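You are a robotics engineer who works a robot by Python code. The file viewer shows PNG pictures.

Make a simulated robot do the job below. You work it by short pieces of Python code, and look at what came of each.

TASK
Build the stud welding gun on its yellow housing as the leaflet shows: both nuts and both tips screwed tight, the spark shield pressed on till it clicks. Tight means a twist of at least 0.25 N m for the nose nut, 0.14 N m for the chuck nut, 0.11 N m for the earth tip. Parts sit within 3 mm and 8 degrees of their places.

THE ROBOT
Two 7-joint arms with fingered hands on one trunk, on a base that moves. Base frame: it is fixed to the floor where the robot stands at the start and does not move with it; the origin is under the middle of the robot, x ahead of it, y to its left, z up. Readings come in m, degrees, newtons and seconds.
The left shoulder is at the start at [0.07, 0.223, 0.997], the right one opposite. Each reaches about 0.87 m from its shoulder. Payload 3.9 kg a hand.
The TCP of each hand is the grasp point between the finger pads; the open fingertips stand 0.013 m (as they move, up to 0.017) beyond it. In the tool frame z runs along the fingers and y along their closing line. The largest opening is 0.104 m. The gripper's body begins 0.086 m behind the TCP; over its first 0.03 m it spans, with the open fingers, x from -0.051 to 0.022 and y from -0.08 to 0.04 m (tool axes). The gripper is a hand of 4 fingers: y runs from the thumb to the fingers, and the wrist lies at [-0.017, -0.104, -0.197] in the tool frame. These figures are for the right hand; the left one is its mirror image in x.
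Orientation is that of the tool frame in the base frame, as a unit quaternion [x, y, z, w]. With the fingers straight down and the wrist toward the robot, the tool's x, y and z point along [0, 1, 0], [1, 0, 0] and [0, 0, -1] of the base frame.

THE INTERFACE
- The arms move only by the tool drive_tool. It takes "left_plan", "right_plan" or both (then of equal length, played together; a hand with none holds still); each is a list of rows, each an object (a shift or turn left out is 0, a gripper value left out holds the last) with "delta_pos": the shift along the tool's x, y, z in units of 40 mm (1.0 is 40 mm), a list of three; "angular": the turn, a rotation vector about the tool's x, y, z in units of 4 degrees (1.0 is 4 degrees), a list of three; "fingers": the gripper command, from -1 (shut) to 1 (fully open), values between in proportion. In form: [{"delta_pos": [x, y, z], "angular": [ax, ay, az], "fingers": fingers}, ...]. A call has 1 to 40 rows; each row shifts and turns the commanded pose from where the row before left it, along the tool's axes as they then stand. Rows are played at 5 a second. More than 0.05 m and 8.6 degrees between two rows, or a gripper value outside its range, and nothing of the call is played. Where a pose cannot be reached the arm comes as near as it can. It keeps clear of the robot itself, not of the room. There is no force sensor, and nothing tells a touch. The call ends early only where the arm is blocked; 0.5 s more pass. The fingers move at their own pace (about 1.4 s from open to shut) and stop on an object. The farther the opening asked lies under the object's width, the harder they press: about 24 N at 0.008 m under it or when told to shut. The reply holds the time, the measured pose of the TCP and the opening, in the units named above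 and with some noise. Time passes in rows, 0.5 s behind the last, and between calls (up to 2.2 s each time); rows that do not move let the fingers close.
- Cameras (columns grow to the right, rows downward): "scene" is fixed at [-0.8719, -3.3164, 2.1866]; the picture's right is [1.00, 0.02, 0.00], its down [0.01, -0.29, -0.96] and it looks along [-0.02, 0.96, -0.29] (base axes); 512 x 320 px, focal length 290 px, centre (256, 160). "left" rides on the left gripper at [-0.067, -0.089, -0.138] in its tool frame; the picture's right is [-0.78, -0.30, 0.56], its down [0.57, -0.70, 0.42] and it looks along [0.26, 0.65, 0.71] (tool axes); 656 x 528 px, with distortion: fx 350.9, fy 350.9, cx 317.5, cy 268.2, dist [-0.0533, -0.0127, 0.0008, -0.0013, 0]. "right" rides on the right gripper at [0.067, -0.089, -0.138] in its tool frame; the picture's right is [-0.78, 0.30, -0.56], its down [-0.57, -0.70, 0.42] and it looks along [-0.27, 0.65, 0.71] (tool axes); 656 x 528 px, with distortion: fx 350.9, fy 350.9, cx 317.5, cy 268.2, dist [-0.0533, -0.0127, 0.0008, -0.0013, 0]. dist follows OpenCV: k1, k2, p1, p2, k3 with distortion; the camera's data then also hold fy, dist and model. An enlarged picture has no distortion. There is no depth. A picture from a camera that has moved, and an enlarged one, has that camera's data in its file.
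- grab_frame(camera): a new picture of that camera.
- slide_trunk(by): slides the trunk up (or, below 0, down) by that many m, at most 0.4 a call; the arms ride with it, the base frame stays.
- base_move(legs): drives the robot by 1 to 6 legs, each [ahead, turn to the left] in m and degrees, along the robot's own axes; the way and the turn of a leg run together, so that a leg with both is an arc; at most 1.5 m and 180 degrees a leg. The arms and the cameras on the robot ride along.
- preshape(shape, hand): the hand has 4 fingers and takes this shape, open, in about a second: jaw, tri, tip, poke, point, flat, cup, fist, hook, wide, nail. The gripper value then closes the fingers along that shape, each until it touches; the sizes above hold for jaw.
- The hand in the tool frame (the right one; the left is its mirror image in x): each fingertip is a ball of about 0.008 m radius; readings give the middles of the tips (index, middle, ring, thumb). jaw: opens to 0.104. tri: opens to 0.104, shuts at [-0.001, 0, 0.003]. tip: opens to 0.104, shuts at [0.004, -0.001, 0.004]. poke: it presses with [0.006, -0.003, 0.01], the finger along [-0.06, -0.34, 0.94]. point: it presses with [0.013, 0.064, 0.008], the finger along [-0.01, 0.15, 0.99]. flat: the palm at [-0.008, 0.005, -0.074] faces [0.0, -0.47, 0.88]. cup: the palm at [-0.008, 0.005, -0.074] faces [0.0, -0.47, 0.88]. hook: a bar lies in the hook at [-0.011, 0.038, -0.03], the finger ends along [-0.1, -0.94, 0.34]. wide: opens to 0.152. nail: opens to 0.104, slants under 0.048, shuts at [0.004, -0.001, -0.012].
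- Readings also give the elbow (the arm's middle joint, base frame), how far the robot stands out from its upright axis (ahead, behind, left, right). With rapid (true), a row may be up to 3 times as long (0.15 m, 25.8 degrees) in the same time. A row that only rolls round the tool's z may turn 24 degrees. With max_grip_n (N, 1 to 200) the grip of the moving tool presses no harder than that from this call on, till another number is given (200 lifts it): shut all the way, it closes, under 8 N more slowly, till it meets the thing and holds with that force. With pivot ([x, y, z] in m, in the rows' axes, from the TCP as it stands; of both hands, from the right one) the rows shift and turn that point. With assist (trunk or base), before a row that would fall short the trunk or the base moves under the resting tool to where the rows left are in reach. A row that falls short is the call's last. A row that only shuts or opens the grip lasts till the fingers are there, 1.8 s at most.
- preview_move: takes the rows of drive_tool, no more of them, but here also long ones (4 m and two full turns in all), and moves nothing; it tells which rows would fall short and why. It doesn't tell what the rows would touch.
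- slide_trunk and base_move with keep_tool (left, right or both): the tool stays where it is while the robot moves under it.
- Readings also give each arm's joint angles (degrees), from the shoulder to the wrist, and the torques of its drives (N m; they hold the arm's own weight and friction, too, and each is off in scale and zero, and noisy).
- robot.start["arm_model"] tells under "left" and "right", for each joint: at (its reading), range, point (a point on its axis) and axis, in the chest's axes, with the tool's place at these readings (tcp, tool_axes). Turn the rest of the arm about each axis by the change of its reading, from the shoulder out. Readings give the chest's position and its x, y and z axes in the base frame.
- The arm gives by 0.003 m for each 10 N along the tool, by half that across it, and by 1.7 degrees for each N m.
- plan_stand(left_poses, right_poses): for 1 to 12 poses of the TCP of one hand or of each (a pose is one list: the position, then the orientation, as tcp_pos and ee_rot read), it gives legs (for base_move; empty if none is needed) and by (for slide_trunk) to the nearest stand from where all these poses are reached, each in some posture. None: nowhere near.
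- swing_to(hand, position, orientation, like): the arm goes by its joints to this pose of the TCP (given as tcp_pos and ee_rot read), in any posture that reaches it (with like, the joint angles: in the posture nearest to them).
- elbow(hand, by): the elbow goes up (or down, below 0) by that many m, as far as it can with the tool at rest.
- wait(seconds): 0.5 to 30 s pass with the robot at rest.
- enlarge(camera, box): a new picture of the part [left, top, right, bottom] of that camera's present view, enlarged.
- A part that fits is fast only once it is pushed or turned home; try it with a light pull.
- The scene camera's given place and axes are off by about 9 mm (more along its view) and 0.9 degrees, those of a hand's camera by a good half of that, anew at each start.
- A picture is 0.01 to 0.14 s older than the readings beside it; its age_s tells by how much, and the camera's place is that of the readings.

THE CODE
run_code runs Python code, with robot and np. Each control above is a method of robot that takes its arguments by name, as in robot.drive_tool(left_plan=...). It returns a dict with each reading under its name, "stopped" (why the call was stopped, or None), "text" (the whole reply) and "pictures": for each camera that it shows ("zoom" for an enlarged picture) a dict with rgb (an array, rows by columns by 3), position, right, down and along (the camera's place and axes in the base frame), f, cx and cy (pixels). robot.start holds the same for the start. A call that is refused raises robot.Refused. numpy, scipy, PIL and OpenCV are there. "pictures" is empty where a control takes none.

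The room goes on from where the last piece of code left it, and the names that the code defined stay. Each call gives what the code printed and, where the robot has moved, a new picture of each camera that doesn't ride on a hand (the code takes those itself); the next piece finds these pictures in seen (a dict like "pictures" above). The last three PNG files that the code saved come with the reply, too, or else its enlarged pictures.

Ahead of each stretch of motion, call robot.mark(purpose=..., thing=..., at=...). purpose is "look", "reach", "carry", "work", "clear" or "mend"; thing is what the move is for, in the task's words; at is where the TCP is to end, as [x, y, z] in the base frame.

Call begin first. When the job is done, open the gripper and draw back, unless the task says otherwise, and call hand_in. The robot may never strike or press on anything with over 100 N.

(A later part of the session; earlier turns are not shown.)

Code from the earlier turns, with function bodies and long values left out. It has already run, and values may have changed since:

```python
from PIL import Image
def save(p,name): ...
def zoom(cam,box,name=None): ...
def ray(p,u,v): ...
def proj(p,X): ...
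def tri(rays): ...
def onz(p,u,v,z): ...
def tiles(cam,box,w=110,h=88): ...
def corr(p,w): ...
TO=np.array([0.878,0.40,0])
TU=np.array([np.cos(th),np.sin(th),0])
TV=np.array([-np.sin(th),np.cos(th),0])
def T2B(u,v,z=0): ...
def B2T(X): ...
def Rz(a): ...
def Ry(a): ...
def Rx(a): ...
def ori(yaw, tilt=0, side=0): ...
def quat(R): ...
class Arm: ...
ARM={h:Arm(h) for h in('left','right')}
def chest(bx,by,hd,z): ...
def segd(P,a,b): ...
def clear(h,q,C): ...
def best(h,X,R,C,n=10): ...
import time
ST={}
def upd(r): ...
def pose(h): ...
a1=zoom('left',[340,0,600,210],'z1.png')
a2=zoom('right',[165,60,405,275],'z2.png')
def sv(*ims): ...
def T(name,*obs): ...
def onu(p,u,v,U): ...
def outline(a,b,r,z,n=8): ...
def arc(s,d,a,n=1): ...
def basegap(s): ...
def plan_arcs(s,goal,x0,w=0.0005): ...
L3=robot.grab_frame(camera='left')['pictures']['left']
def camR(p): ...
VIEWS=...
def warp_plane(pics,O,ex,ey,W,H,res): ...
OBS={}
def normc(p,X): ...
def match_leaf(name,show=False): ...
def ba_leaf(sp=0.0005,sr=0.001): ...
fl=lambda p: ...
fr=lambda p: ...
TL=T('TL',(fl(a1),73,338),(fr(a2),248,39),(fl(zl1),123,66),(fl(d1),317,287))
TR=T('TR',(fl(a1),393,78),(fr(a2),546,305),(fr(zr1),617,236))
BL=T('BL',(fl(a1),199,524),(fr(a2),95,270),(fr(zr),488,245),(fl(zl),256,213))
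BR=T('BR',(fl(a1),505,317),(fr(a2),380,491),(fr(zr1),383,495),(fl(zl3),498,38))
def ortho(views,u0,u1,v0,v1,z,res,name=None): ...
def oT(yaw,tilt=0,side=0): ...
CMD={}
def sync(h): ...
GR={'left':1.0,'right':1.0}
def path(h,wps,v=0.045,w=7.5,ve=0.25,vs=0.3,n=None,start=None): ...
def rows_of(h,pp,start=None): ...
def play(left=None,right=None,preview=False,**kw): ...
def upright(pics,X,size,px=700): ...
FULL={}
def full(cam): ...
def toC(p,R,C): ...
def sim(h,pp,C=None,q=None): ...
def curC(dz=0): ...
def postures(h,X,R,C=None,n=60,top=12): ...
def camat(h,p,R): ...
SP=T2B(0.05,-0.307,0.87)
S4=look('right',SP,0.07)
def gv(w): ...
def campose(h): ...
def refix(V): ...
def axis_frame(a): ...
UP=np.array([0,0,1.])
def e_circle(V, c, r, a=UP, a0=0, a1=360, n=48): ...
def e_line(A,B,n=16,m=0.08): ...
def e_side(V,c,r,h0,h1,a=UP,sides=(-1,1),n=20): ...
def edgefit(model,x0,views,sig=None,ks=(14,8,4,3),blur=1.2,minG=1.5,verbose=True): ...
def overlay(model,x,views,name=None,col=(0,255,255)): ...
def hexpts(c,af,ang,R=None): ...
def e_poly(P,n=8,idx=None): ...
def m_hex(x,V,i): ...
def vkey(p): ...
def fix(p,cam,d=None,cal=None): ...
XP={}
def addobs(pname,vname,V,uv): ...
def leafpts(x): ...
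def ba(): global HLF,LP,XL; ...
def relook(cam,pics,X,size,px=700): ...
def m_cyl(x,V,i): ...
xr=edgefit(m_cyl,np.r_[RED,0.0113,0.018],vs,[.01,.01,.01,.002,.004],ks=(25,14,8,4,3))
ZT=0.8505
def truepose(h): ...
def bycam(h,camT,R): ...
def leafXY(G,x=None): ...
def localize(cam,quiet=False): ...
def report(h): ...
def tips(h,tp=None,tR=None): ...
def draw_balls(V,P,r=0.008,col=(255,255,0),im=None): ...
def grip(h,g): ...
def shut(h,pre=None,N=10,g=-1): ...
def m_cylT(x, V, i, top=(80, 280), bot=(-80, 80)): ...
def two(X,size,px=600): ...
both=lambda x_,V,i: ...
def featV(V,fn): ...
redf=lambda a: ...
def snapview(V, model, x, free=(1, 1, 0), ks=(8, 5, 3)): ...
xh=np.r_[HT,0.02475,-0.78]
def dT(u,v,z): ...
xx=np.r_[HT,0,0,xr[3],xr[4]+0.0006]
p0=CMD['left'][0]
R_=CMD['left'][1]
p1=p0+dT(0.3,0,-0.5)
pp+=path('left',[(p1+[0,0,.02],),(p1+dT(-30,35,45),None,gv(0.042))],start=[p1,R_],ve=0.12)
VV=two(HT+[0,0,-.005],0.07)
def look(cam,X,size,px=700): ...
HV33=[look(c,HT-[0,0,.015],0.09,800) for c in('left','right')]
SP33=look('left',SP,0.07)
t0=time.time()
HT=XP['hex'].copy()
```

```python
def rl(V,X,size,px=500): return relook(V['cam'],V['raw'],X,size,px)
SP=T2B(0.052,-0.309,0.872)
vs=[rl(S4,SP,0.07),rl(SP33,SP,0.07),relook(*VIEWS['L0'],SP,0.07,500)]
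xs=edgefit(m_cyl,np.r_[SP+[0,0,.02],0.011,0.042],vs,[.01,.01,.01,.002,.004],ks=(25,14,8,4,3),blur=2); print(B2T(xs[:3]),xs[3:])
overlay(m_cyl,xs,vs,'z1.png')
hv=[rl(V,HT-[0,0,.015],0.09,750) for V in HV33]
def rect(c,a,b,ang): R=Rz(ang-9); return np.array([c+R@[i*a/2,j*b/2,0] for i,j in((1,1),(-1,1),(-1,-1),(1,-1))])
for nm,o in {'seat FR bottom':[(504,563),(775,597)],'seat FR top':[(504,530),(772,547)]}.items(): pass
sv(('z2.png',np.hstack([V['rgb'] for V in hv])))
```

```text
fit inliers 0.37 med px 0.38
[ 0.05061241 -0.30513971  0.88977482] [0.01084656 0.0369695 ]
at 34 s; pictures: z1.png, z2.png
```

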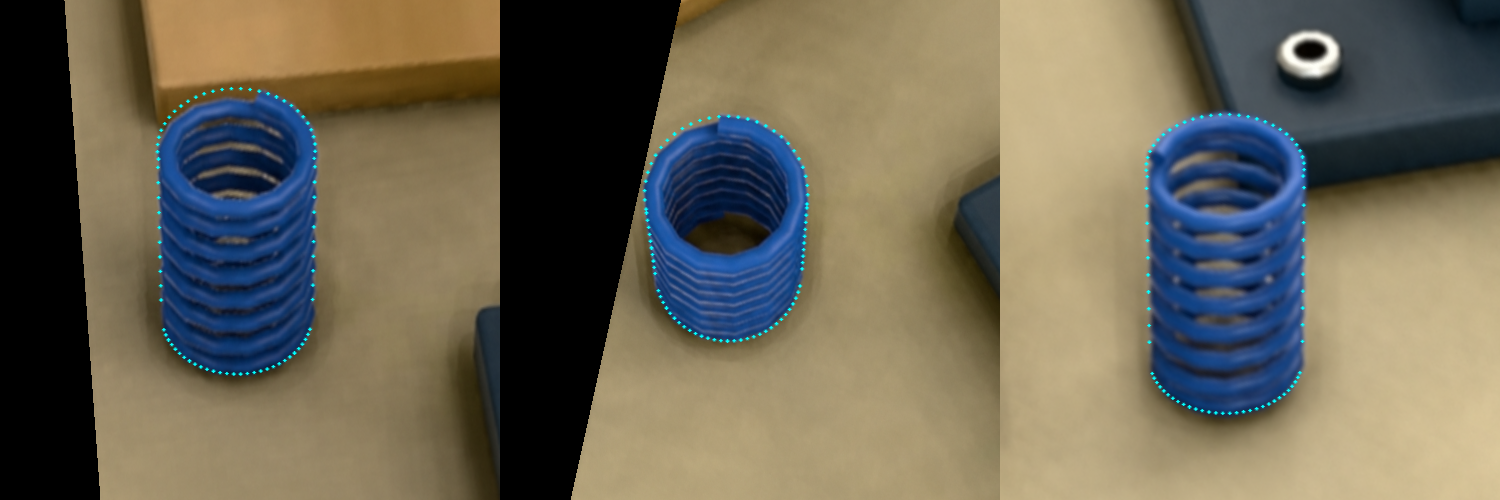

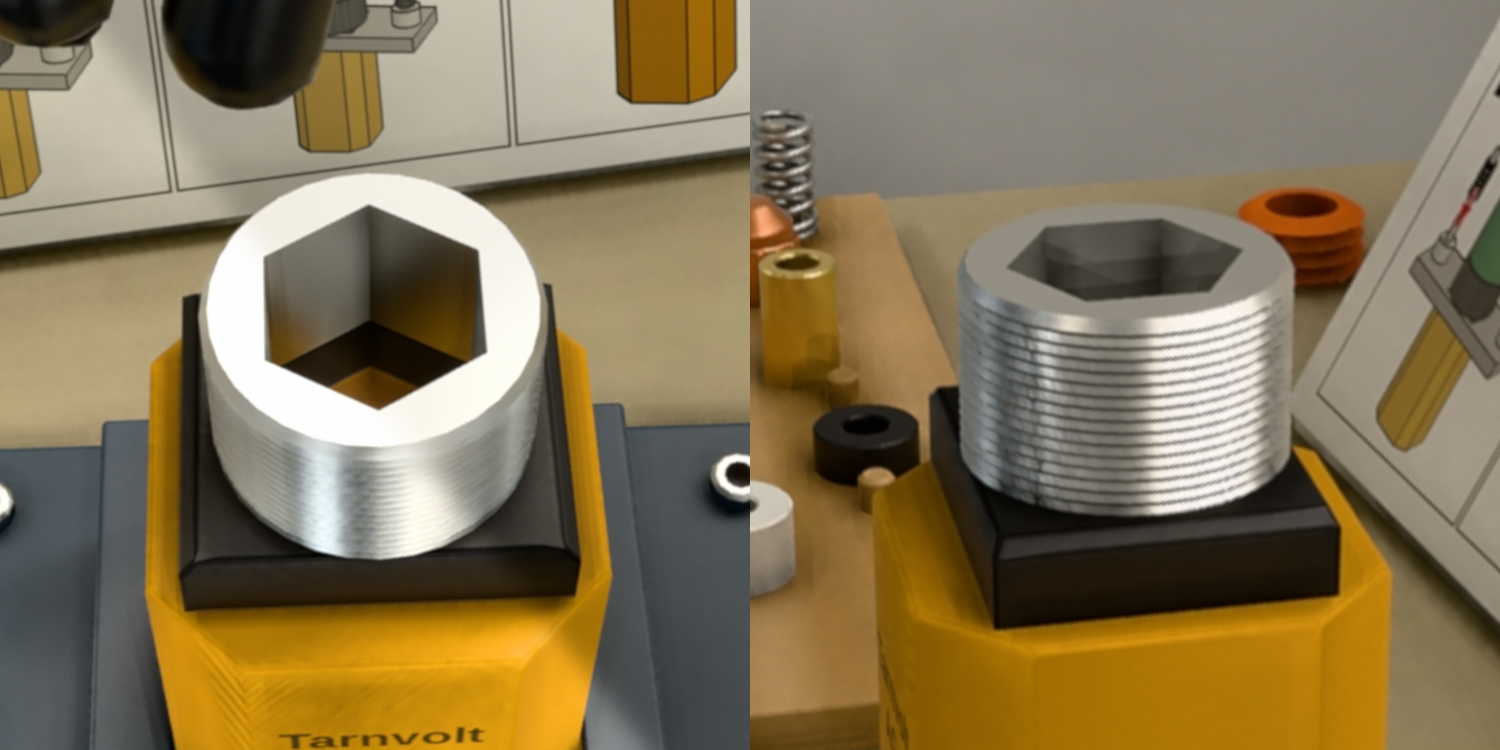

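```python
c=T('seatFR',(hv[0],576,595),(hv[1],247,627)); fl_=onz(hv[0],186,610,c[2]); br_=onz(hv[1],588,593,c[2]); print('seat v',np.linalg.norm(fl_-c),'u',np.linalg.norm(br_-c),B2T((fl_+br_)/2))
print(T('seatFRtop',(hv[0],579,565),(hv[1],246,560))[2])
ZSEAT=c[2]
def dummy(): Image.new('RGB',(8,8)).save('n.png')
OFF={'left':np.array([0.0018,-0.0008,-0.0008]),'right':np.zeros(3)}
Rg=oT(22); G=np.r_[xs[:2],0.8865]-Rg@[0.0003,0.001,0]
pl=path('left',[(T2B(0.07,-0.32,1.0),oT(10)),(G+OFF['left']+[0,0,.04],Rg),(G+OFF['left'],None,gv(0.038))],ve=0.1)
r=play(pl,preview=True)
if 'every row' in r['text']:
    robot.mark(purpose='reach',thing='blue spring (step 3)',at=G.round(3).tolist())
    play(pl); localize('left'); localize('right'); tp,tR=report('left')
    VV=[look(c,xs[:3]-[0,0,.012],0.075,600) for c in('left','right')]
    print('in tool',(tR.T@(xs[:3]-tp)*1000).round(1))
    sv(('z1.png',np.hstack([draw_balls(V,tips('left')[[0,1,3]],im=overlay(m_cyl,xs,[V])) for V in VV])))
```

```text
seatFR [ 0.9323 -0.0332  0.9532] T [ 0.121 -0.419  0.953] [0.0002 0.0002]
seat v 0.04782348706946763 u 0.040691419617585524 [ 0.14190203 -0.39560016  0.9532347 ]
seatFRtop [ 0.9323 -0.0329  0.9615] T [ 0.121 -0.419  0.962] [0.0004 0.0004]
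0.9615377433167437
11 every row is in reach
left fingertips at the last pose, as now bent (base frame): [[0.909, 0.089, 0.882], [0.905, 0.108, 0.882], [0.866, 0.119, 0.94], [0.85, 0.084, 0.883]]
left t 36.3 T [ 0.0492 -0.3055  0.8865] err mm [-2.3  1.2  0.8] deg [-0.18  0.14 -0.25] open 0.0385 q [-27.8, 12.5, -45.2, 120.8, -45.5, -86.1, 81.4] elb [-0.27 -0.06  1.06]
loc l36.3 99 rms 0.48 [-0.73 -0.17  0.9 ] [0.037 0.004 0.005]
loc r36.3 191 rms 0.36 [ 0.34 -0.5  -0.1 ] [-0.012 -0.058 -0.009]
left true-cmd mm [-3.   0.8  1. ] deg [-0.08  0.06  0.02]
in tool [ 0.   2.1 -3.1]
at 36 s; pictures: scene, z1.png
```

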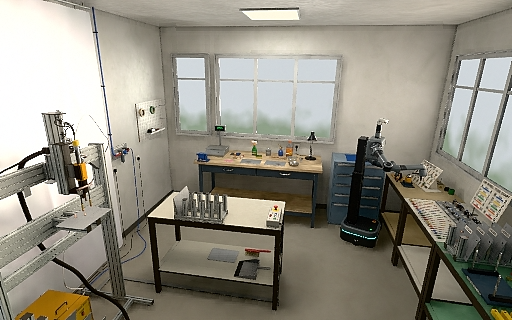

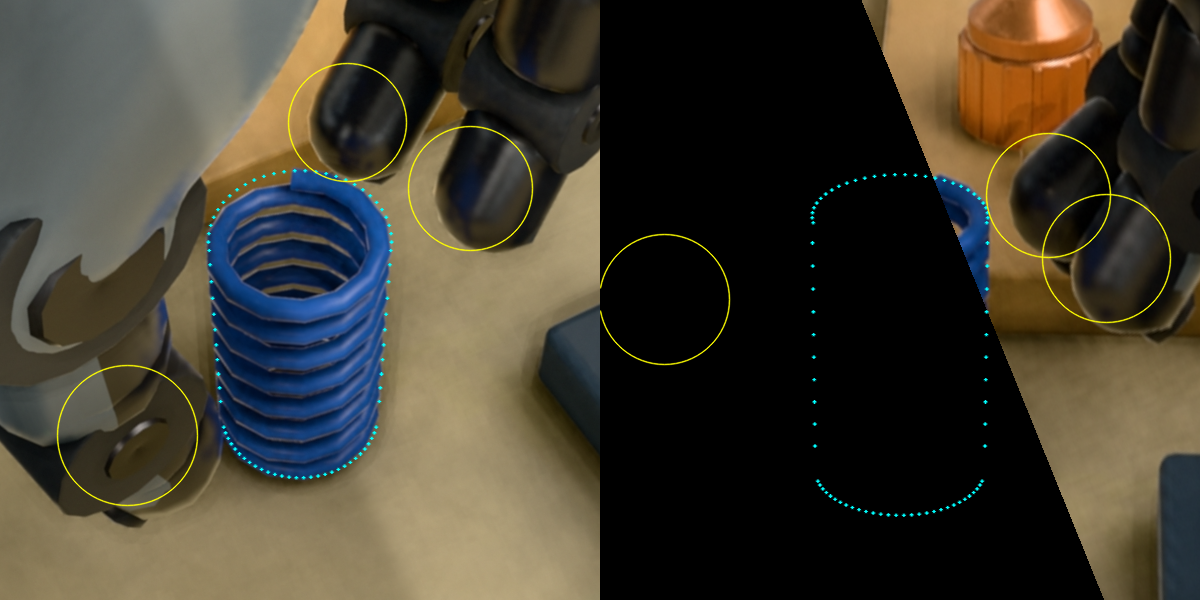

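```python
shut('left',N=10); localize('left'); tp,tR=report('left')
bluef=lambda a:np.clip((a[...,2]-a[...,0]-5)*3,0,120)
V=look('left',xs[:3]-[0,0,.018],0.07,600)
x=edgefit(m_cyl,xs,[featV(V,bluef)],[.002,.002,0,0,0],blur=2.5); print(((x-xs)*1000).round(2))
inh=tR.T@(x[:3]-UP*xs[4]-tp); print(inh*1000)
tgt=HT+[0,0,0.008]-oT(-22)@inh
robot.mark(purpose='carry',thing='blue spring (step 3)',at=tgt.round(3).tolist())
p0=CMD['left'][0]
pl=path('left',[(p0+[0,0,.03],),(T2B(0.065,-0.32,1.0),oT(12)),(T2B(0.11,-0.37,1.045),oT(-8)),(tgt+OFF['left']+[0,0,.008],oT(-22)),(tgt+OFF['left'],)],ve=0.08)
r=play(pl,preview=True)
if 'every row' in r['text']:
    play(pl); VV=two(HT+[0,0,.018],0.085); tp,tR=report('left')
    x=edgefit(m_cylT,np.r_[tp+tR@inh,0,0,xs[3],xs[4]],[featV(V,bluef) for V in VV],[.002,.002,.002,.03,.03,0,0],blur=2.5); print('part-hex T mm',(B2T(x[:3])-B2T(HT)).round(4)*1000,'tilt',np.degrees(x[3:5]).round(1))
    both=lambda x_,V,i:m_cylT(x_,V,i)+m_hex(xh,V,i)
    overlay(both,x,VV,'z1.png')
```

```text
left t 38.0 T [ 0.0492 -0.3053  0.8861] err mm [-2.3  1.4  0.4] deg [-0.18  0.14 -0.25] open 0.013 q [-27.9, 12.5, -45.2, 120.8, -45.5, -86.0, 81.4] elb [-0.27 -0.06  1.06]
tips [[-8.0, 11.0, 3.8], [10.5, 12.7, 3.9], [30.3, -6.5, -59.5], [-0.4, -18.7, 3.5]]
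loc l38.0 97 rms 0.48 [-0.6  -0.36  0.87] [0.039 0.004 0.018]
left true-cmd mm [-2.9  0.9  0.6] deg [-0.08  0.08  0.  ]
fit inliers 0.07 med px 0.19
[-0.08 -1.27  0.    0.    0.  ]
[-1.21567374  1.77672746 33.45194915]
11 every row is in reach
left fingertips at the last pose, as now bent (base frame): [[0.96, -0.023, 1.025], [0.971, -0.007, 1.025], [0.964, 0.019, 1.088], [0.939, -0.001, 1.026]]
left t 40.7 T [ 0.1409 -0.3931  1.0287] err mm [-1.5  1.6  0.1] deg [ 0.09  0.31 -0.08] open 0.0121 q [-0.3, 12.0, -36.0, 132.0, -12.5, -94.8, 34.3] elb [-0.13 -0.11  1.03]
loc l40.7 112 rms 0.71 [ 0.68 -0.99  1.08] [ 0.033 -0.04  -0.039]
loc r40.7 195 rms 0.36 [ 0.33 -0.46 -0.05] [-0.011 -0.058 -0.01 ]
left true-cmd mm [-1.9  3.2  0.7] deg [0.13 0.24 0.14]
fit inliers 0.11 med px 0.24
part-hex T mm [-1.3  5.1  8.1] tilt [-0.5 -4.1]
at 41 s; pictures: scene, z1.png
```

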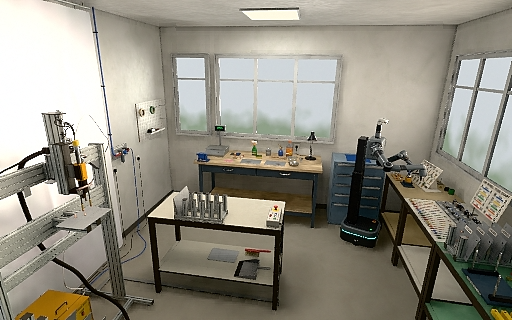

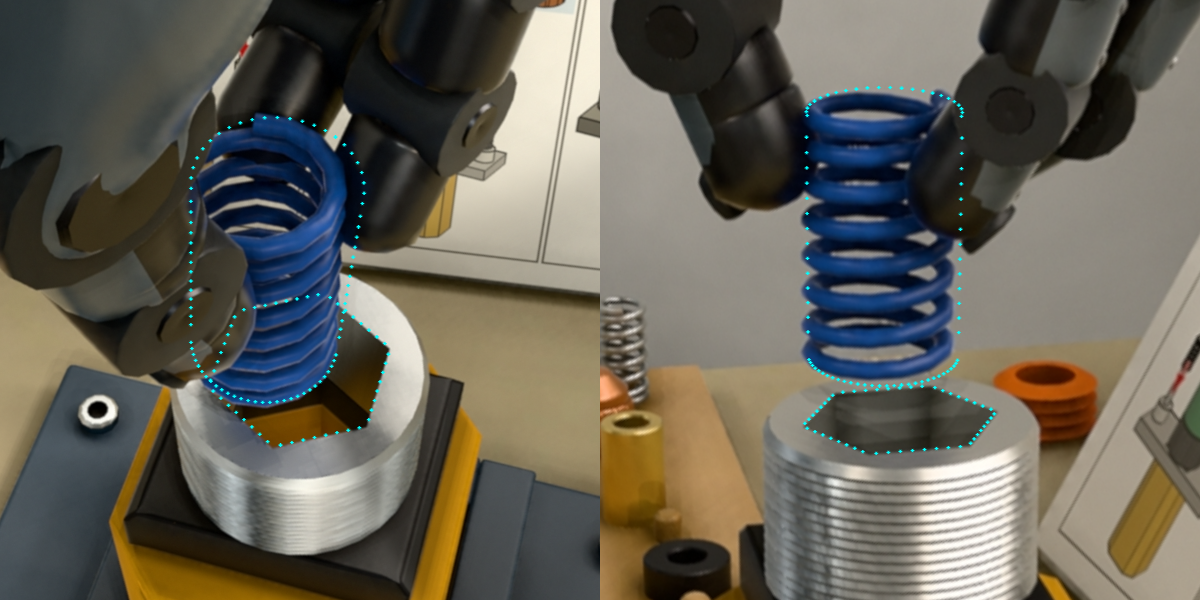

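```python
bluef=lambda a:np.clip((a[...,2]-a[...,0]-28)*3,0,90)
def m_held(x,V,i,own='left',hfree=0.5):
    a=UP+x[3]*TU+x[4]*TV; a=a/np.linalg.norm(a); c=x[:3]; r,h=x[5],x[6]
    if V['cam']==own:
        s=1 if own=='left' else -1
        return [e_circle(V,c+a*h,r,a,s*90,s*180,14),e_circle(V,c,r,a,-s*30,s*80,20)]+e_side(V,c,r,h*0.05,h*0.95,a,sides=(s,),n=30)
    s=-1 if own=='left' else 1
    return [e_circle(V,c+a*h,r,a,150,250 if s<0 else 110,12),e_circle(V,c,r,a,-70,70,16)]+e_side(V,c,r,h*0.05,h*0.95,a,sides=(s,),n=30)+e_side(V,c,r,h*0.05,h*hfree,a,sides=(-s,),n=16)
def rel(x,X=None):
    X=HT if X is None else X; print('part-target T mm',((B2T(x[:3])-B2T(X))*1000).round(1),'tilt',np.degrees(x[3:5]).round(1)); return (B2T(x[:3])-B2T(X))*1000
x=edgefit(m_held,np.r_[x[:3],0,0,xs[3]-0.0002,xs[4]],[featV(V,bluef) for V in VV],[.002,.002,.002,.03,.03,0,0],blur=3.5,minG=.8); d=rel(x)
both=lambda x_,V,i:m_held(x_,V,i)+m_hex(xh,V,i)
overlay(both,x,VV,'z1.png')
```

```text
fit inliers 0.25 med px 0.29
part-target T mm [-2.2  4.9  8.3] tilt [1.2 0.1]
at 41 s; pictures: z1.png
```

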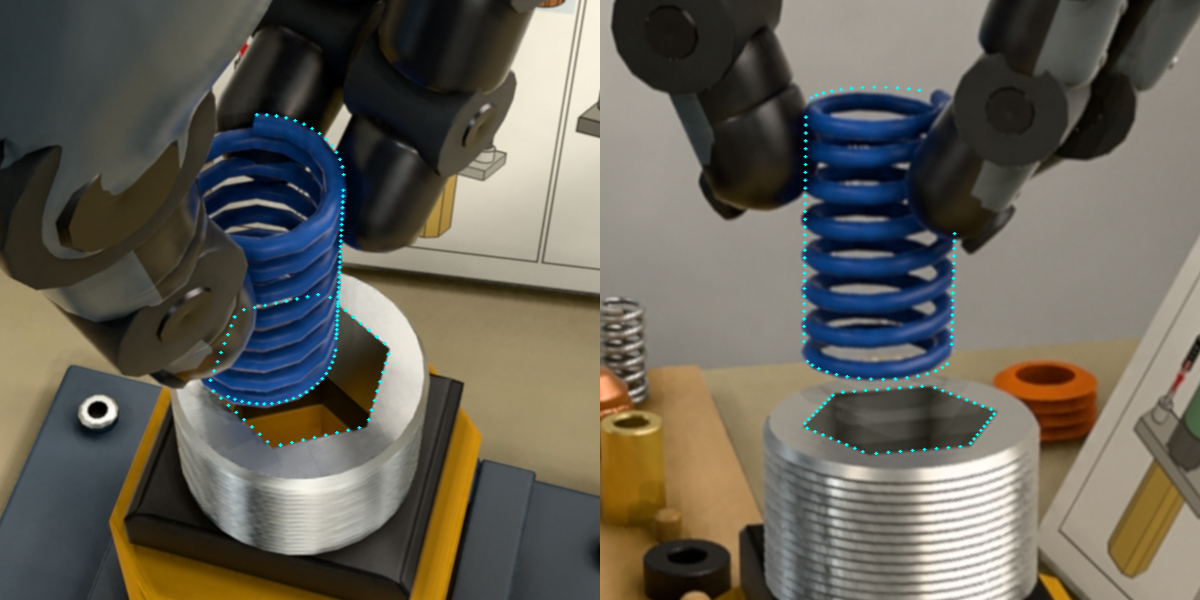

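```python
def nudge(h,d,v=0.008,R=None,**kw): return play(**{h:path(h,[(CMD[h][0]+d,R)],v=v,vs=0.6,ve=0.4)},**kw)
def carry_x(x,old,new):
    # move a fitted part with the hand
    x=x.copy(); Rr=new[1]@old[1].T; a=Rr@(UP+x[3]*TU+x[4]*TV); x[:3]=new[0]+Rr@(x[:3]-old[0]); x[3]=a@TU/a[2]; x[4]=a@TV/a[2]; return x
old=(tp,tR); nudge('left',dT(2.2,-4.5,-5.5))
VV=two(HT+[0,0,.014],0.085); tp,tR=report('left')
x=edgefit(m_held,carry_x(x,old,(tp,tR)),[featV(V,bluef) for V in VV],[.001,.001,.001,.02,.02,0,0],blur=3.5,minG=.8,ks=(8,5,3)); d=rel(x); overlay(both,x,VV,'z1.png')
if np.hypot(d[0],d[1])<2.0:
    p0=CMD['left'][0]
    play(path('left',[(p0+dT(-d[0],-d[1],-1.5),),(p0+dT(-d[0]-0.3,-d[1],-d[2]-17),)],v=0.008))
    VV=two(HT+[0,0,.005],0.075); tp,tR=report('left'); sv(('z2.png',np.hstack([V['rgb'] for V in VV])))
```

```text
left t 41.4 T [ 0.1423 -0.3974  1.0232] err mm [-2.3  1.9  0.1] deg [0.14 0.21 0.08] open 0.0121 q [0.1, 11.7, -36.2, 130.4, -12.7, -94.0, 34.8] elb [-0.13 -0.11  1.04]
loc l41.4 111 rms 0.76 [ 0.5  -0.02 -0.28] [ 0.009 -0.051  0.101]
loc r41.4 186 rms 0.36 [ 0.3  -0.5  -0.05] [-0.017 -0.061 -0.012]
left true-cmd mm [-1.7  1.9  0.8] deg [0.15 0.24 0.17]
fit inliers 0.22 med px 0.29
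part-target T mm [ 0.3 -0.9  3.1] tilt [1.3 0.1]
left t 42.8 T [ 0.1417 -0.3966  1.0039] err mm [-2.4  1.7  0.9] deg [ 0.03  0.41 -0.02] open 0.0121 q [-2.0, 12.6, -36.7, 129.0, -13.2, -90.2, 35.5] elb [-0.14 -0.1   1.04]
loc l42.8 120 rms 0.77 [ 1.47  0.54 -0.54] [-0.002  0.009  0.082]
loc r42.8 187 rms 0.38 [ 0.3  -0.5  -0.07] [-0.014 -0.059 -0.012]
left true-cmd mm [-1.2  2.6  1.6] deg [0.13 0.25 0.15]
at 43 s; pictures: scene, z1.png, z2.png
```

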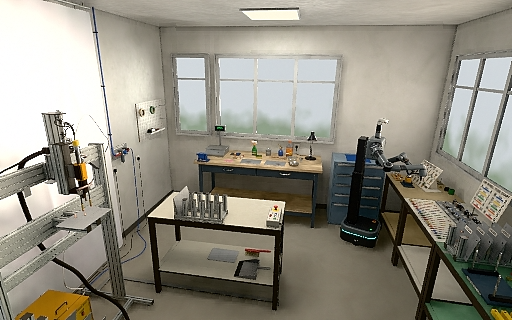

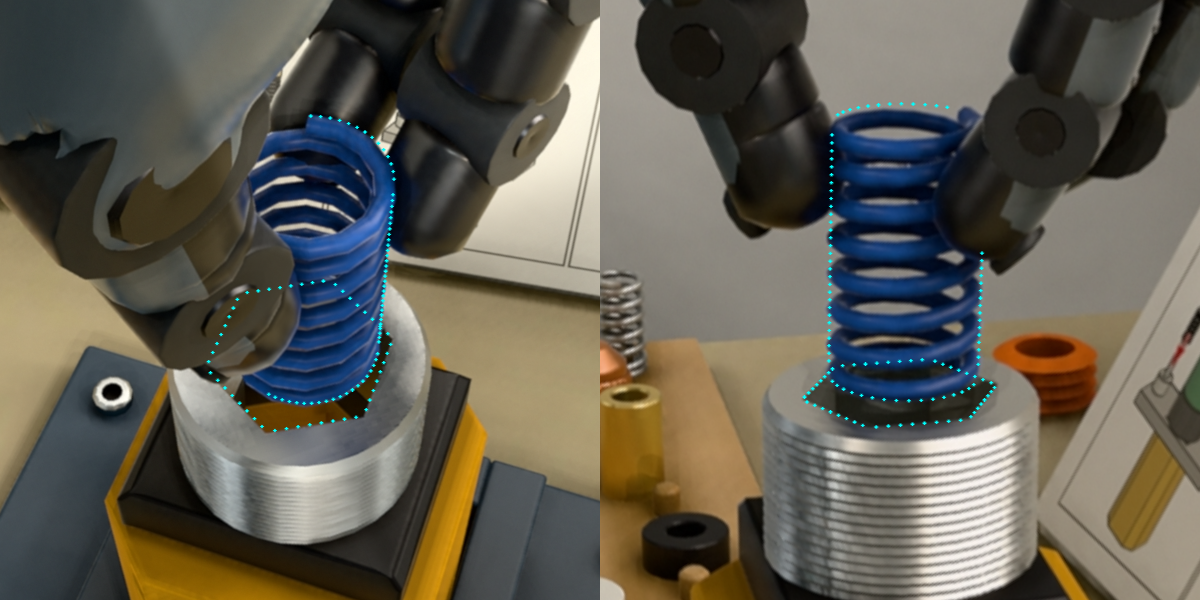

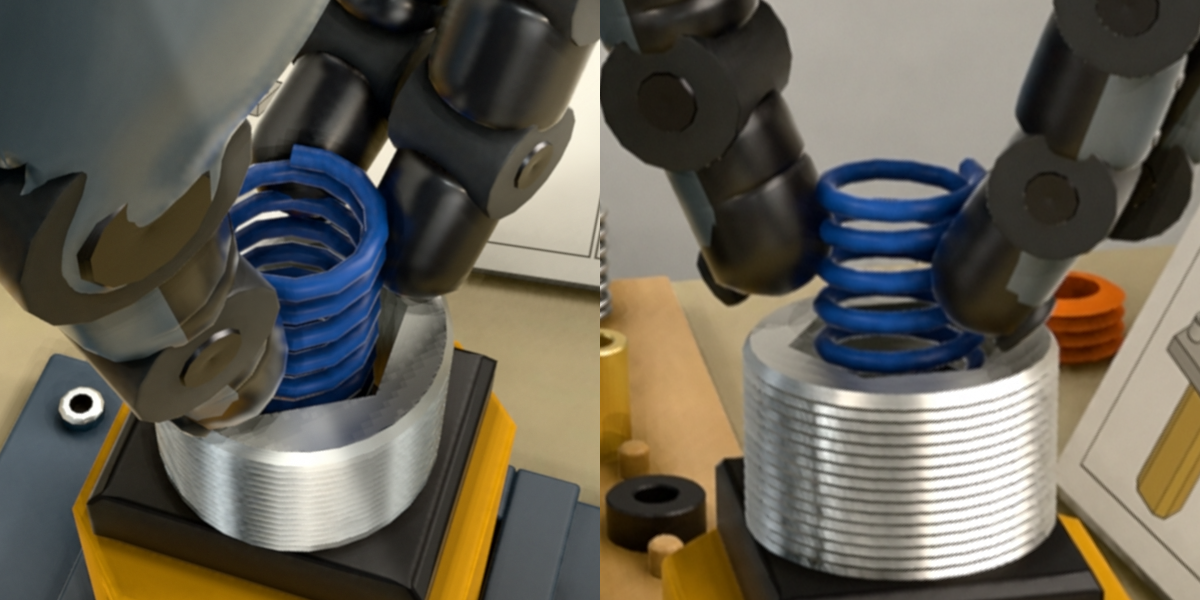

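```python
PI=T2B(0.558,-0.071,0.90)
vs=[relook(*VIEWS[n],PI,0.13,700) for n in('L3','L0','L1')]
sv(('z1.png',np.hstack([V['rgb'] for V in vs[:2]])))
BU=T2B(0.487,-0.077,0.86); vb=[relook(*VIEWS[n],BU,0.06,500) for n in('L3','L0','L1')]
sv(('z2.png',np.hstack([V['rgb'] for V in vb])))
```

```text
at 43 s; pictures: z1.png, z2.png
```

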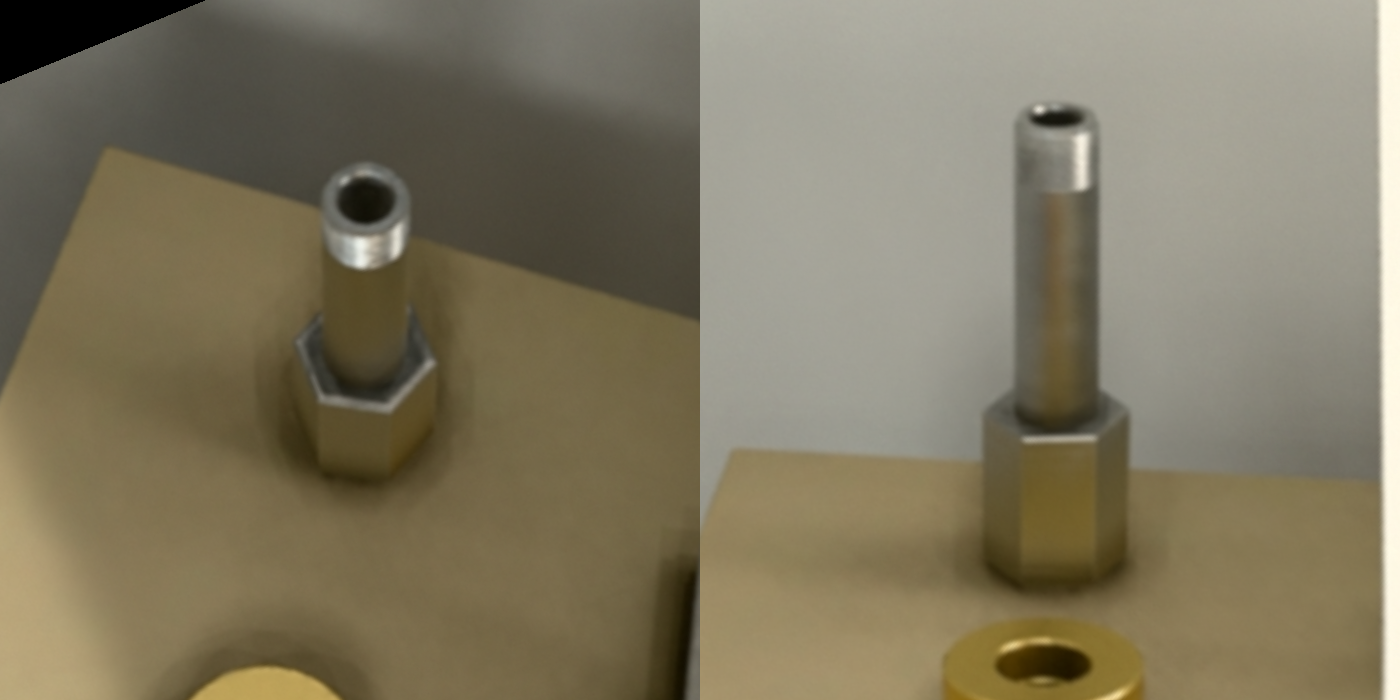

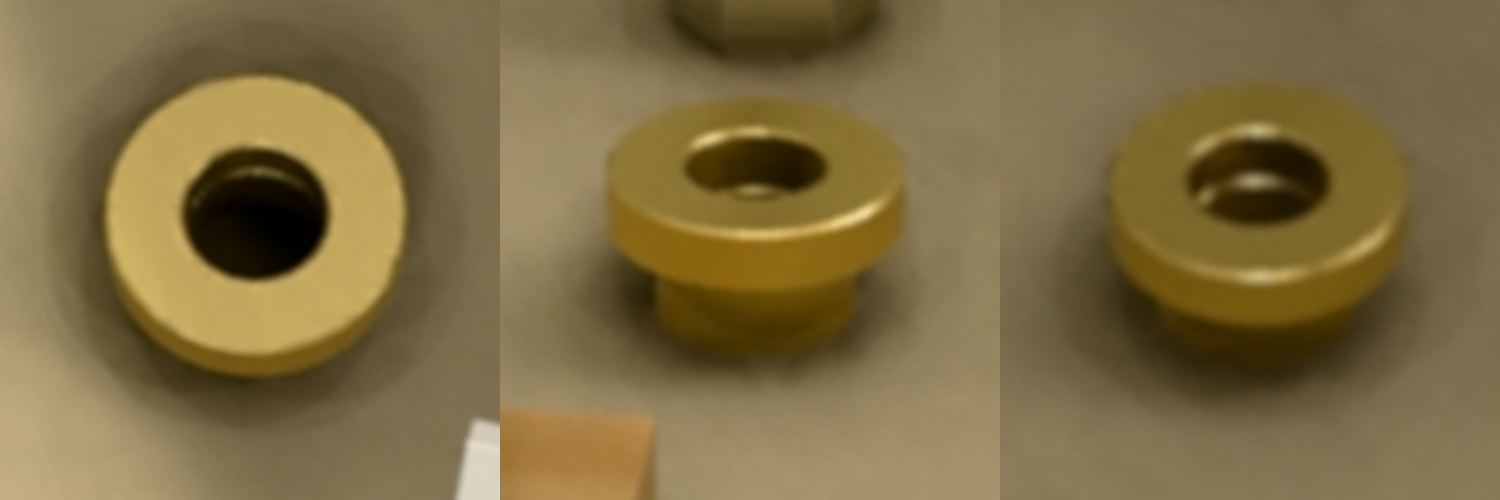

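```python
PT=T('piston top',(vs[0],366,199),(vs[1],357,116))
A_=T('hex top FL',(vs[0],322,399),(vs[1],323,439)); B_=T('hex top FR',(vs[0],389,407),(vs[1],396,440))
print('shaft d',84/vs[1]['f']*np.linalg.norm(PT-vs[1]['position']),'hex AC',146/vs[1]['f']*np.linalg.norm(A_-vs[1]['position']))
for X in(A_,B_): t=B2T(X)-B2T(PT); print(np.degrees(np.arctan2(t[1],t[0])),np.hypot(t[0],t[1]))
BT=T('bush top',(vb[0],255,213),(vb[1],256,166),(vb[2],258,180)); D=np.linalg.norm(BT-vb[0]['position'])/vb[0]['f']; print('flange',299*D,'hole',144*D,'spigot',200*np.linalg.norm(BT-vb[1]['position'])/vb[1]['f'])
for dz in(-0.10,-0.15,-0.2):
    C=curC(dz); S=C[0]+C[1]@[.07,.223,0]
    for nm,X,R in[('pist t0',PT-[0,0,.012],oT(5)),('pist t15',PT-[0,0,.012],oT(5,15)),('bush',BT,oT(-5)),('bush-25',BT,oT(-25))]:
        w=X+R@[.017,-.104,-.197]; print(dz,nm,B2T(w).round(3),np.linalg.norm(w-S).round(3))
o=postures('left',PT-[0,0,.012],oT(5),curC(-0.15),top=8)
o=postures('left',HT+[0,0,.105],oT(-25),curC(-0.15),top=8)
o=postures('left',HT+[0,0,.105],oT(5),curC(-0.15),top=8)
dummy()
```

```text
piston top [1.4261 0.2409 0.9435] T [ 0.566 -0.071  0.943] [0. 0.]
hex top FL [1.4156 0.2475 0.8829] T [ 0.555 -0.066  0.883] [0.0001 0.0001]
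hex top FR [1.4162 0.2344 0.8822] T [ 0.557 -0.079  0.882] [0.0004 0.0004]
shaft d 0.015464465619713753 hex AC 0.027230689466738935
156.57397309579096 0.012462926937402714
-137.76809140334765 0.011860977845234879
bush top [1.3471 0.247  0.8711] T [ 0.487 -0.078  0.871] [0.0002 0.0001 0.0003]
flange 0.035471956071084894 hole 0.01708348386032182 spigot 0.02388889634005675
-0.1 pist t0 [ 0.461 -0.064  1.128] 0.637
-0.1 pist t15 [ 0.414 -0.068  1.095] 0.597
-0.1 bush [ 0.385 -0.052  1.068] 0.578
-0.1 bush-25 [ 0.4   -0.018  1.068] 0.598
-0.15 pist t0 [ 0.461 -0.064  1.128] 0.632
-0.15 pist t15 [ 0.414 -0.068  1.095] 0.588
-0.15 bush [ 0.385 -0.052  1.068] 0.567
-0.15 bush-25 [ 0.4   -0.018  1.068] 0.587
-0.2 pist t0 [ 0.461 -0.064  1.128] 0.63
-0.2 pist t15 [ 0.414 -0.068  1.095] 0.584
-0.2 bush [ 0.385 -0.052  1.068] 0.559
-0.2 bush-25 [ 0.4   -0.018  1.068] 0.58
51 [ 66.  66. -73.  53.  75. -47.  36.] elb [ 0.11 -0.02  1.17] clr 0.034
48 [ 54.  58. -42.  50.  56. -56.  30.] elb [ 0.11 -0.03  1.12] clr 0.03
48 [ 54.  58. -41.  50.  55. -57.  29.] elb [ 0.11 -0.03  1.12] clr 0.03
46 [ 51.  51. -25.  48.  43. -61.  24.] elb [ 0.11 -0.05  1.1 ] clr 0.025
44 [ 50.  46. -14.  46.  34. -63.  20.] elb [ 0.11 -0.07  1.09] clr 0.021
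44 [  81.   67. -103.   53.   93.  -37.   38.] elb [ 0.12 -0.04  1.21] clr 0.034
43 [ 51.  45. -11.  45.  32. -64.  19.] elb [ 0.11 -0.07  1.08] clr 0.02
38 [ 54.  35.  12.  40.  11. -66.   9.] elb [ 0.12 -0.12  1.08] clr 0.009
17 [  71.   73.  -42.  127. -106.   91. -116.] elb [ 0.1  -0.    1.22] clr 0.192
17 [  99.   82.  -73.  127.  -98.   76. -112.] elb [0.07 0.01 1.3 ] clr 0.192
14 [ 153.   74. -133.  126.  -84.   50. -112.] elb [-0.   -0.03  1.42] clr 0.192
11 [ -54.  136.   78.  119.  -89.   65. -116.] elb [0.02 0.   1.34] clr 0.192
10 [  56.   59.  -24.  127. -117.  105. -122.] elb [ 0.11 -0.03  1.14] clr 0.18
7 [ 158.   71. -140.  126.  -81.   46. -113.] elb [-0.02 -0.04  1.44] clr 0.192
6 [ 159.   70. -141.  126.  -80.   45. -113.] elb [-0.02 -0.04  1.44] clr 0.192
3 [-36. 137.  60. 141.  85. -58.  86.] elb [-0.    0.    1.37] clr 0.192
22 [ 143.   66. -118.  122.  -86.   73.  -79.] elb [ 0.02 -0.07  1.42] clr 0.199
22 [122.  70. -96. 122. -94.  86. -79.] elb [ 0.07 -0.06  1.37] clr 0.199
22 [120.  70. -94. 122. -94.  87. -79.] elb [ 0.07 -0.06  1.36] clr 0.199
8 [  88.   65.  -58.  122. -107.  107.  -83.] elb [ 0.12 -0.06  1.26] clr 0.199
5 [  84.   64.  -53.  122. -110.  110.  -85.] elb [ 0.12 -0.06  1.24] clr 0.199
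4 [  82.   63.  -51.  122. -111.  111.  -85.] elb [ 0.12 -0.06  1.24] clr 0.199
3 [ 165.   51. -144.  121.  -70.   54.  -85.] elb [-0.06 -0.12  1.48] clr 0.199
3 [  81.   62.  -50.  122. -111.  112.  -85.] elb [ 0.13 -0.06  1.23] clr 0.199
at 43 s; pictures: n.png
```

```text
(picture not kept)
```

```python
def pv(h,wps,dz=0):
    pp=[(np.array(p)+[0,0,dz],R,GR[h]) for p,R in wps]; r=robot.preview_move(**{h+'_plan':rows_of(h,pp)}); print(dz,r['text'].split('\n')[0])
p0=CMD['left'][0]
for dz in(0.05,0.075,0.1,0.125):
    pv('left',[(p0+[0,0,.04-dz],oT(-22)),(T2B(0.2,-0.12,1.03),oT(-10)),(T2B(0.42,-0.06,1.01),oT(0)),(PT+[0,0,.03],oT(5)),(PT-[0,0,.008],oT(5)),(PT+[0,0,.08],oT(5)),(T2B(0.3,-0.05,1.05),oT(0)),(T2B(0.17,-0.2,1.09),oT(-15)),(HT+[0,0,.10],oT(-36)),(HT+[0,0,.04],oT(-36))],dz)
dummy()
```

```text
0.05 left hand would fall short: row 8, 9, 10 (row 8: the arm would meet the robot's body; short by 0.046 m and 3.0 degrees; another posture of the arm reaches the last pose; with assist the robot looks for a place from which the rows are in reach)
0.075 left hand would fall short: row 8, 9, 10 (row 8: joint 4, 6 at its end (1 is at the shoulder); short by 0.071 m and 5.0 degrees; another posture of the arm reaches the last pose; with assist the robot looks for a place from which the rows are in reach)
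0.1 left hand would fall short: row 2, 8, 9, 10 (row 2: the arm would meet the robot's body; short by 0.112 m and 5.0 degrees; another posture of the arm reaches the last pose; with assist the robot looks for a place from which the rows are in reach)
0.125 left hand would fall short: row 2, 8, 9, 10 (row 2: the arm would meet the robot's body; short by 0.129 m and 5.0 degrees; another posture of the arm reaches the last pose; with assist the robot looks for a place from which the rows are in reach)
at 43 s; pictures: scene, n.png
```

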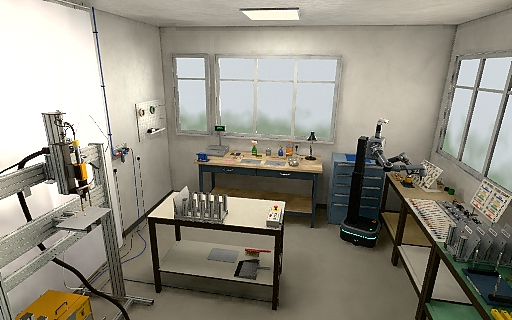

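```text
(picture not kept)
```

```python
for dz in(0.035,0.05,0.065):
    pv('left',[(p0+[0,0,.04-dz],oT(-22)),(T2B(0.21,-0.2,1.03),oT(-5)),(T2B(0.3,-0.07,1.02),oT(0)),(T2B(0.42,-0.06,1.01),oT(3)),(PT+[0,0,.03],oT(5)),(PT-[0,0,.008],oT(5)),(PT+[0,0,.04],oT(5)),(T2B(0.42,-0.05,1.03),oT(5)),(T2B(0.29,-0.07,1.04),oT(10)),(T2B(0.24,-0.2,1.06),oT(20)),(T2B(0.19,-0.32,1.09),oT(24)),(HT+[0,0,.10],oT(24)),(HT+[0,0,.04],oT(24))],dz)
# sill
RR=[fix(VIEWS['R4'][1][0],'right')]
f3=fix(L3,'left'); 
for U in (0.6,0.62,0.64,0.66,0.68): print(U,B2T(onu(fl(a1),0,272,U)).round(3),B2T(onu(fr(a2),355,3,U)).round(3),B2T(onu(f3,352,262,U)).round(3))
sv(('z1.png',look('right',T2B(0.62,-0.12,1.1),0.3,600)['rgb']),('z2.png',relook('left',[L3],T2B(0.62,-0.12,1.1),0.3,600)['rgb']))
```

```text
0.035 every row is in reach
0.05 every row is in reach
0.065 every row is in reach
0.6 [ 0.6   -0.092  1.126] [ 0.6   -0.146  1.119] [ 0.6   -0.242  1.19 ]
0.62 [ 0.62  -0.09   1.115] [ 0.62 -0.14  1.11] [ 0.62  -0.244  1.166]
0.64 [ 0.64  -0.088  1.105] [ 0.64  -0.135  1.101] [ 0.64  -0.246  1.143]
0.66 [ 0.66  -0.086  1.094] [ 0.66  -0.129  1.091] [ 0.66  -0.248  1.12 ]
0.68 [ 0.68  -0.085  1.083] [ 0.68  -0.123  1.082] [ 0.68  -0.25   1.097]
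at 43 s; pictures: scene, z1.png, z2.png
```

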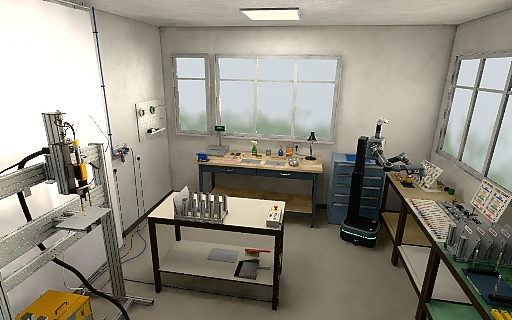

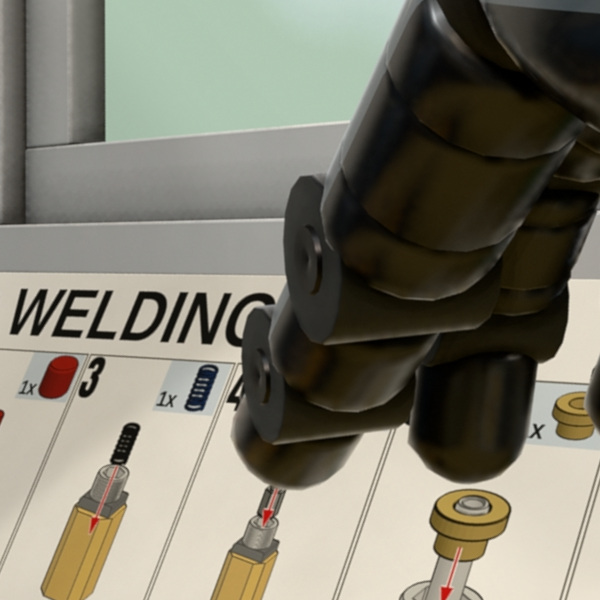

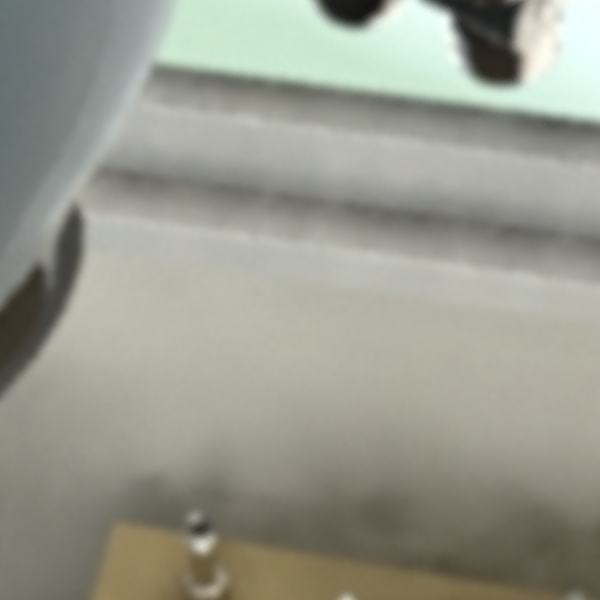

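```python
from scipy.spatial import cKDTree
LB=B2T
gs,gt=np.meshgrid(np.linspace(0,1,60),np.linspace(0,1,45))
_c=leafXY(np.array([[0,0.]])) 
BLt,BRt,TLt,TRt=[np.array(p) for p in (BL,BR,TL,TR)]
LEAF=((1-gt[...,None])*(BLt+gs[...,None]*(BRt-BLt))+gt[...,None]*(TLt+gs[...,None]*(TRt-TLt))).reshape(-1,3); LTREE=cKDTree(LEAF)
def sd_box(P,lo,hi):
    q=np.maximum(np.array(lo)-P,P-np.array(hi)); return np.linalg.norm(np.maximum(q,0),axis=1)+np.minimum(q.max(1),0)
def sd_cyl(P,u,v,r,z1,z0=0.85):
    q=np.stack([np.hypot(P[:,0]-u,P[:,1]-v)-r,np.maximum(P[:,2]-z1,z0-P[:,2])],1); return np.linalg.norm(np.maximum(q,0),axis=1)+np.minimum(q.max(1),0)
hu,hv_=B2T(HT)[:2]
OBST={'table':('b',(-0.01,-2,0),(0.61,0,ZT)),'cabinet':('b',(-0.7,-0.045,0),(-0.02,0.6,0.975)),'wall':('b',(0.645,-3,0),(1,1,3)),'sill':('b',(0.612,-3,1.105),(1,0.1,1.17)),
 'rib':('b',(0.36,-0.37,0),(0.47,-0.335,1.03)),'housing':('b',(hu-.03,hv_-.033,0),(hu+.03,hv_+.033,0.954)),'holder':('b',(hu-.045,hv_-.048,0),(hu+.045,hv_+.048,0.90)),'thread':('c',hu,hv_,0.02,0.988),
 'block':('b',(0.365,-0.076,0),(0.425,-0.02,0.877)),'chuck':('c',0.395,-0.049,0.006,0.908),'bellows':('c',0.262,-0.068,0.016,0.87),'bush':('c',0.487,-0.078,0.018,0.872),'piston':('c',0.566,-0.071,0.009,0.944),
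 'legL':('c',0.533,-0.158,0.004,0.95),'legR':('c',0.555,-0.282,0.004,0.95),'board':('b',(0.04,-0.27,0),(0.165,-0.015,0.895)),'nose':('c',0.555,-0.47,0.027,0.89),'shield':('c',0.555,-0.572,0.029,0.908),'bench2':('b',(-0.01,-2,0),(0.61,-0.82,0.93))}
def hand_spheres(h,g,shape='tri'):
    w=(g+1)/2*0.104 if g>-1 else 0.02; y=w/2+0.008; S=[]
    for x in (-0.011,0.011)+((0.034,) if shape!='tri' else ()):
        S+=[(x,y+0.002,0.005,0.0085),(x,y*0.85+0.016,-0.018,0.011),(x,y*0.6+0.026,-0.042,0.012),(x,y*0.25+0.028,-0.068,0.013)]
    if shape=='tri': S+=[(0.031,-0.006,-0.056,0.01),(0.034,0.012,-0.04,0.011),(0.035,0.03,-0.05,0.012)]
    S+=[(0,-y-0.001,0.004,0.0095),(0,-y*0.85-0.014,-0.02,0.013),(-0.003,-y*0.6-0.024,-0.048,0.015),(-0.005,-0.04,-0.078,0.019)]
    for x in(-0.006,0.014,0.033): S+=[(x,0.022,-0.088,0.018),(x,-0.005,-0.102,0.019),(x*0.9,-0.033,-0.118,0.021)]
    S+=[(0.017,-0.07,-0.153,0.036),(-0.071,-0.099,-0.148,0.022),(-0.04,-0.09,-0.152,0.016)]
    S=np.array(S)
    if h=='right': S[:,0]*=-1
    return S
def check(h,pp,C=None,q=None,skip=(),shape=None,extra=None,thr=0.03,step=1):
    C=C or curC(); q=np.array(ST[h+'_joint angles']) if q is None else q; res={}; okall=True; mm=999; shape=shape or ST[h+'_shape']
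    for k,(p,R,g) in enumerate(pp):
        q,ok=ARM[h].ik(*toC(p,R,C),q,marg=1); okall&=ok; mm=min(mm,np.minimum(q-ARM[h].rng[:,0],ARM[h].rng[:,1]-q).min())
        Ps=ARM[h].fk(q)[2]@C[1].T+C[0]; S=hand_spheres(h,g,'tri' if shape in('tri','tip','nail') else 'jaw')
        if extra is not None: S=np.vstack([S,extra])
        P=p+S[:,:3]@R.T; rr=S[:,3]; lab=['hand%d'%i for i in range(len(S))]
        t=np.linspace(0,1,9)[:,None]
        P=np.vstack([P,Ps[5]+t*(Ps[3]-Ps[5]),Ps[3]+t*(Ps[1]-Ps[3])]); rr=np.r_[rr,0.048,[0.042]*7,0.055,[0.052]*9]; lab+=['fore']*9+['upper']*9
        PT_=np.stack([(P-TO)@TU,(P-TO)@TV,P[:,2]],1); D={'leaflet':LTREE.query(P)[0]-0.003}
        for n,o in OBST.items():
            if n not in skip: D[n]=sd_box(PT_,o[1],o[2]) if o[0]=='b' else sd_cyl(PT_,*o[1:])
        for n,d in D.items():
            d=d-rr; i=d.argmin()
            if n not in res or d[i]<res[n][0]: res[n]=(d[i],k,lab[i])
    print(h,len(pp),'rows; ik',okall,'jmargin',round(mm),'q',q.round(),'elb',B2T(Ps[3]).round(2),{n:(round(v[0]*1000),v[1],v[2]) for n,v in res.items() if v[0]<thr}); return q
p0=CMD['left'][0]; R_=CMD['left'][1]; GR['left']=gv(0.034)
W_A=(T2B(0.30,-0.04,1.03),oT(-8))
plA=path('left',[(p0+[0,0,.025],),(T2B(0.18,-0.33,1.055),oT(-15)),(T2B(0.225,-0.17,1.04),oT(-10)),W_A])
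q=check('left',plA,skip=('thread',))
dzz=np.array([0,0,-0.05])
plB=path('left',[(T2B(0.42,-0.01,0.975),oT(-8)),(T2B(0.51,-0.02,0.97),oT(-3)),(PT+[0,0,.024],oT(5)),(PT-[0,0,.006],)],start=[W_A[0]+dzz,W_A[1]])
q=check('left',plB,curC(-0.05),q)
GR['left']=-1
```

```text
left 12 rows; ik True jmargin 5 q [ -5.  27.  23. 119.  28. -84.   5.] elb [-0.11 -0.01  1.07] {'cabinet': (17, 5, 'fore')}
left 10 rows; ik True jmargin 25 q [ 53.  35.  -0.  27.  21. -50.  11.] elb [ 0.12 -0.12  1.17] {'leaflet': (21, 9, 'fore'), 'cabinet': (-8, 0, 'fore'), 'wall': (25, 8, 'hand2'), 'piston': (7, 9, 'hand11')}
at 43 s; pictures: none, as the robot has not moved
```

```python
def raise_elbow(h,q,by):
    a=ARM[h]; p,R,Ps,As=a.fk(q); z0=Ps[3][2]; q=q.copy()
    for i in range(400):
        p1,R1,Ps,As=a.fk(q); 
        if (Ps[3][2]-z0-by)*np.sign(by)>=0: break
        J=np.vstack([np.cross(As,p1-Ps).T,0.25*As.T]); n=np.linalg.svd(J)[2][-1]; ez=np.cross(As[:3],Ps[3]-Ps[:3])[:,2]@n[:3]
        q,_=a.ik(p,R,q+np.sign(ez*by)*n*1.5,marg=1)
    return q
GR['left']=gv(0.034); qA=check('left',plA,skip=('thread',))
back=[(PT+[0,0,.02],oT(5)),(T2B(0.51,-0.02,0.985),oT(-3)),(T2B(0.42,-0.005,1.015),oT(-8)),(T2B(0.29,-0.05,1.03),oT(0)),(T2B(0.24,-0.2,1.06),oT(20)),(T2B(0.19,-0.32,1.09),oT(24)),(HT+[0,0,.10],oT(24)),(HT+[0,0,.04],oT(24))]
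for by in(0.08,0.14,0.2):
    print(by); q=raise_elbow('left',qA,by); print(q.round())
    q=check('left',plB,curC(-0.05),q,skip=('piston',))
    q=check('left',path('left',back,start=plB[-1][:2]),curC(-0.05),q,skip=('piston',),extra=[(0,0,z,0.014) for z in(0.02,0.04,0.06,0.074)])
GR['left']=-1
```

```text
left 12 rows; ik True jmargin 5 q [ -5.  27.  23. 119.  28. -84.   5.] elb [-0.11 -0.01  1.07] {'cabinet': (17, 5, 'fore')}
0.08
[-18.  51.  15. 120.  41. -69.  25.]
left 10 rows; ik True jmargin 26 q [ 51.  42. -21.  32.  37. -49.  19.] elb [ 0.11 -0.09  1.17] {'leaflet': (26, 9, 'fore'), 'wall': (25, 8, 'hand2')}
left 21 rows; ik True jmargin 1 q [  73.   54.  -83.  137.   54. -110.  142.] elb [ 0.13 -0.09  1.27] {'leaflet': (25, 10, 'hand30'), 'table': (12, 0, 'hand30'), 'wall': (25, 0, 'hand2'), 'housing': (-14, 20, 'hand30'), 'thread': (-34, 19, 'hand30')}
0.14
[-24.  64.  13. 120.  45. -60.  34.]
left 10 rows; ik True jmargin 26 q [ 51.  45. -30.  34.  44. -48.  22.] elb [ 0.11 -0.08  1.18] {'leaflet': (29, 9, 'fore'), 'wall': (25, 8, 'hand2')}
left 21 rows; ik True jmargin 1 q [  73.   54.  -83.  137.   54. -110.  142.] elb [ 0.13 -0.09  1.27] {'leaflet': (25, 10, 'hand30'), 'table': (12, 0, 'hand30'), 'wall': (25, 0, 'hand2'), 'housing': (-14, 20, 'hand30'), 'thread': (-34, 19, 'hand30')}
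0.2
[-31.  76.  12. 120.  48. -50.  43.]
left 10 rows; ik True jmargin 26 q [ 51.  47. -37.  36.  50. -47.  25.] elb [ 0.11 -0.07  1.18] {'wall': (25, 8, 'hand2')}
left 21 rows; ik False jmargin 1 q [-65. 146.  62. 142.  65. -75. 142.] elb [ 0.06 -0.04  1.42] {'leaflet': (25, 10, 'hand30'), 'table': (12, 0, 'hand30'), 'wall': (25, 0, 'hand2'), 'housing': (-14, 20, 'hand30'), 'thread': (-34, 19, 'hand30')}
at 43 s; pictures: none, as the robot has not moved
```

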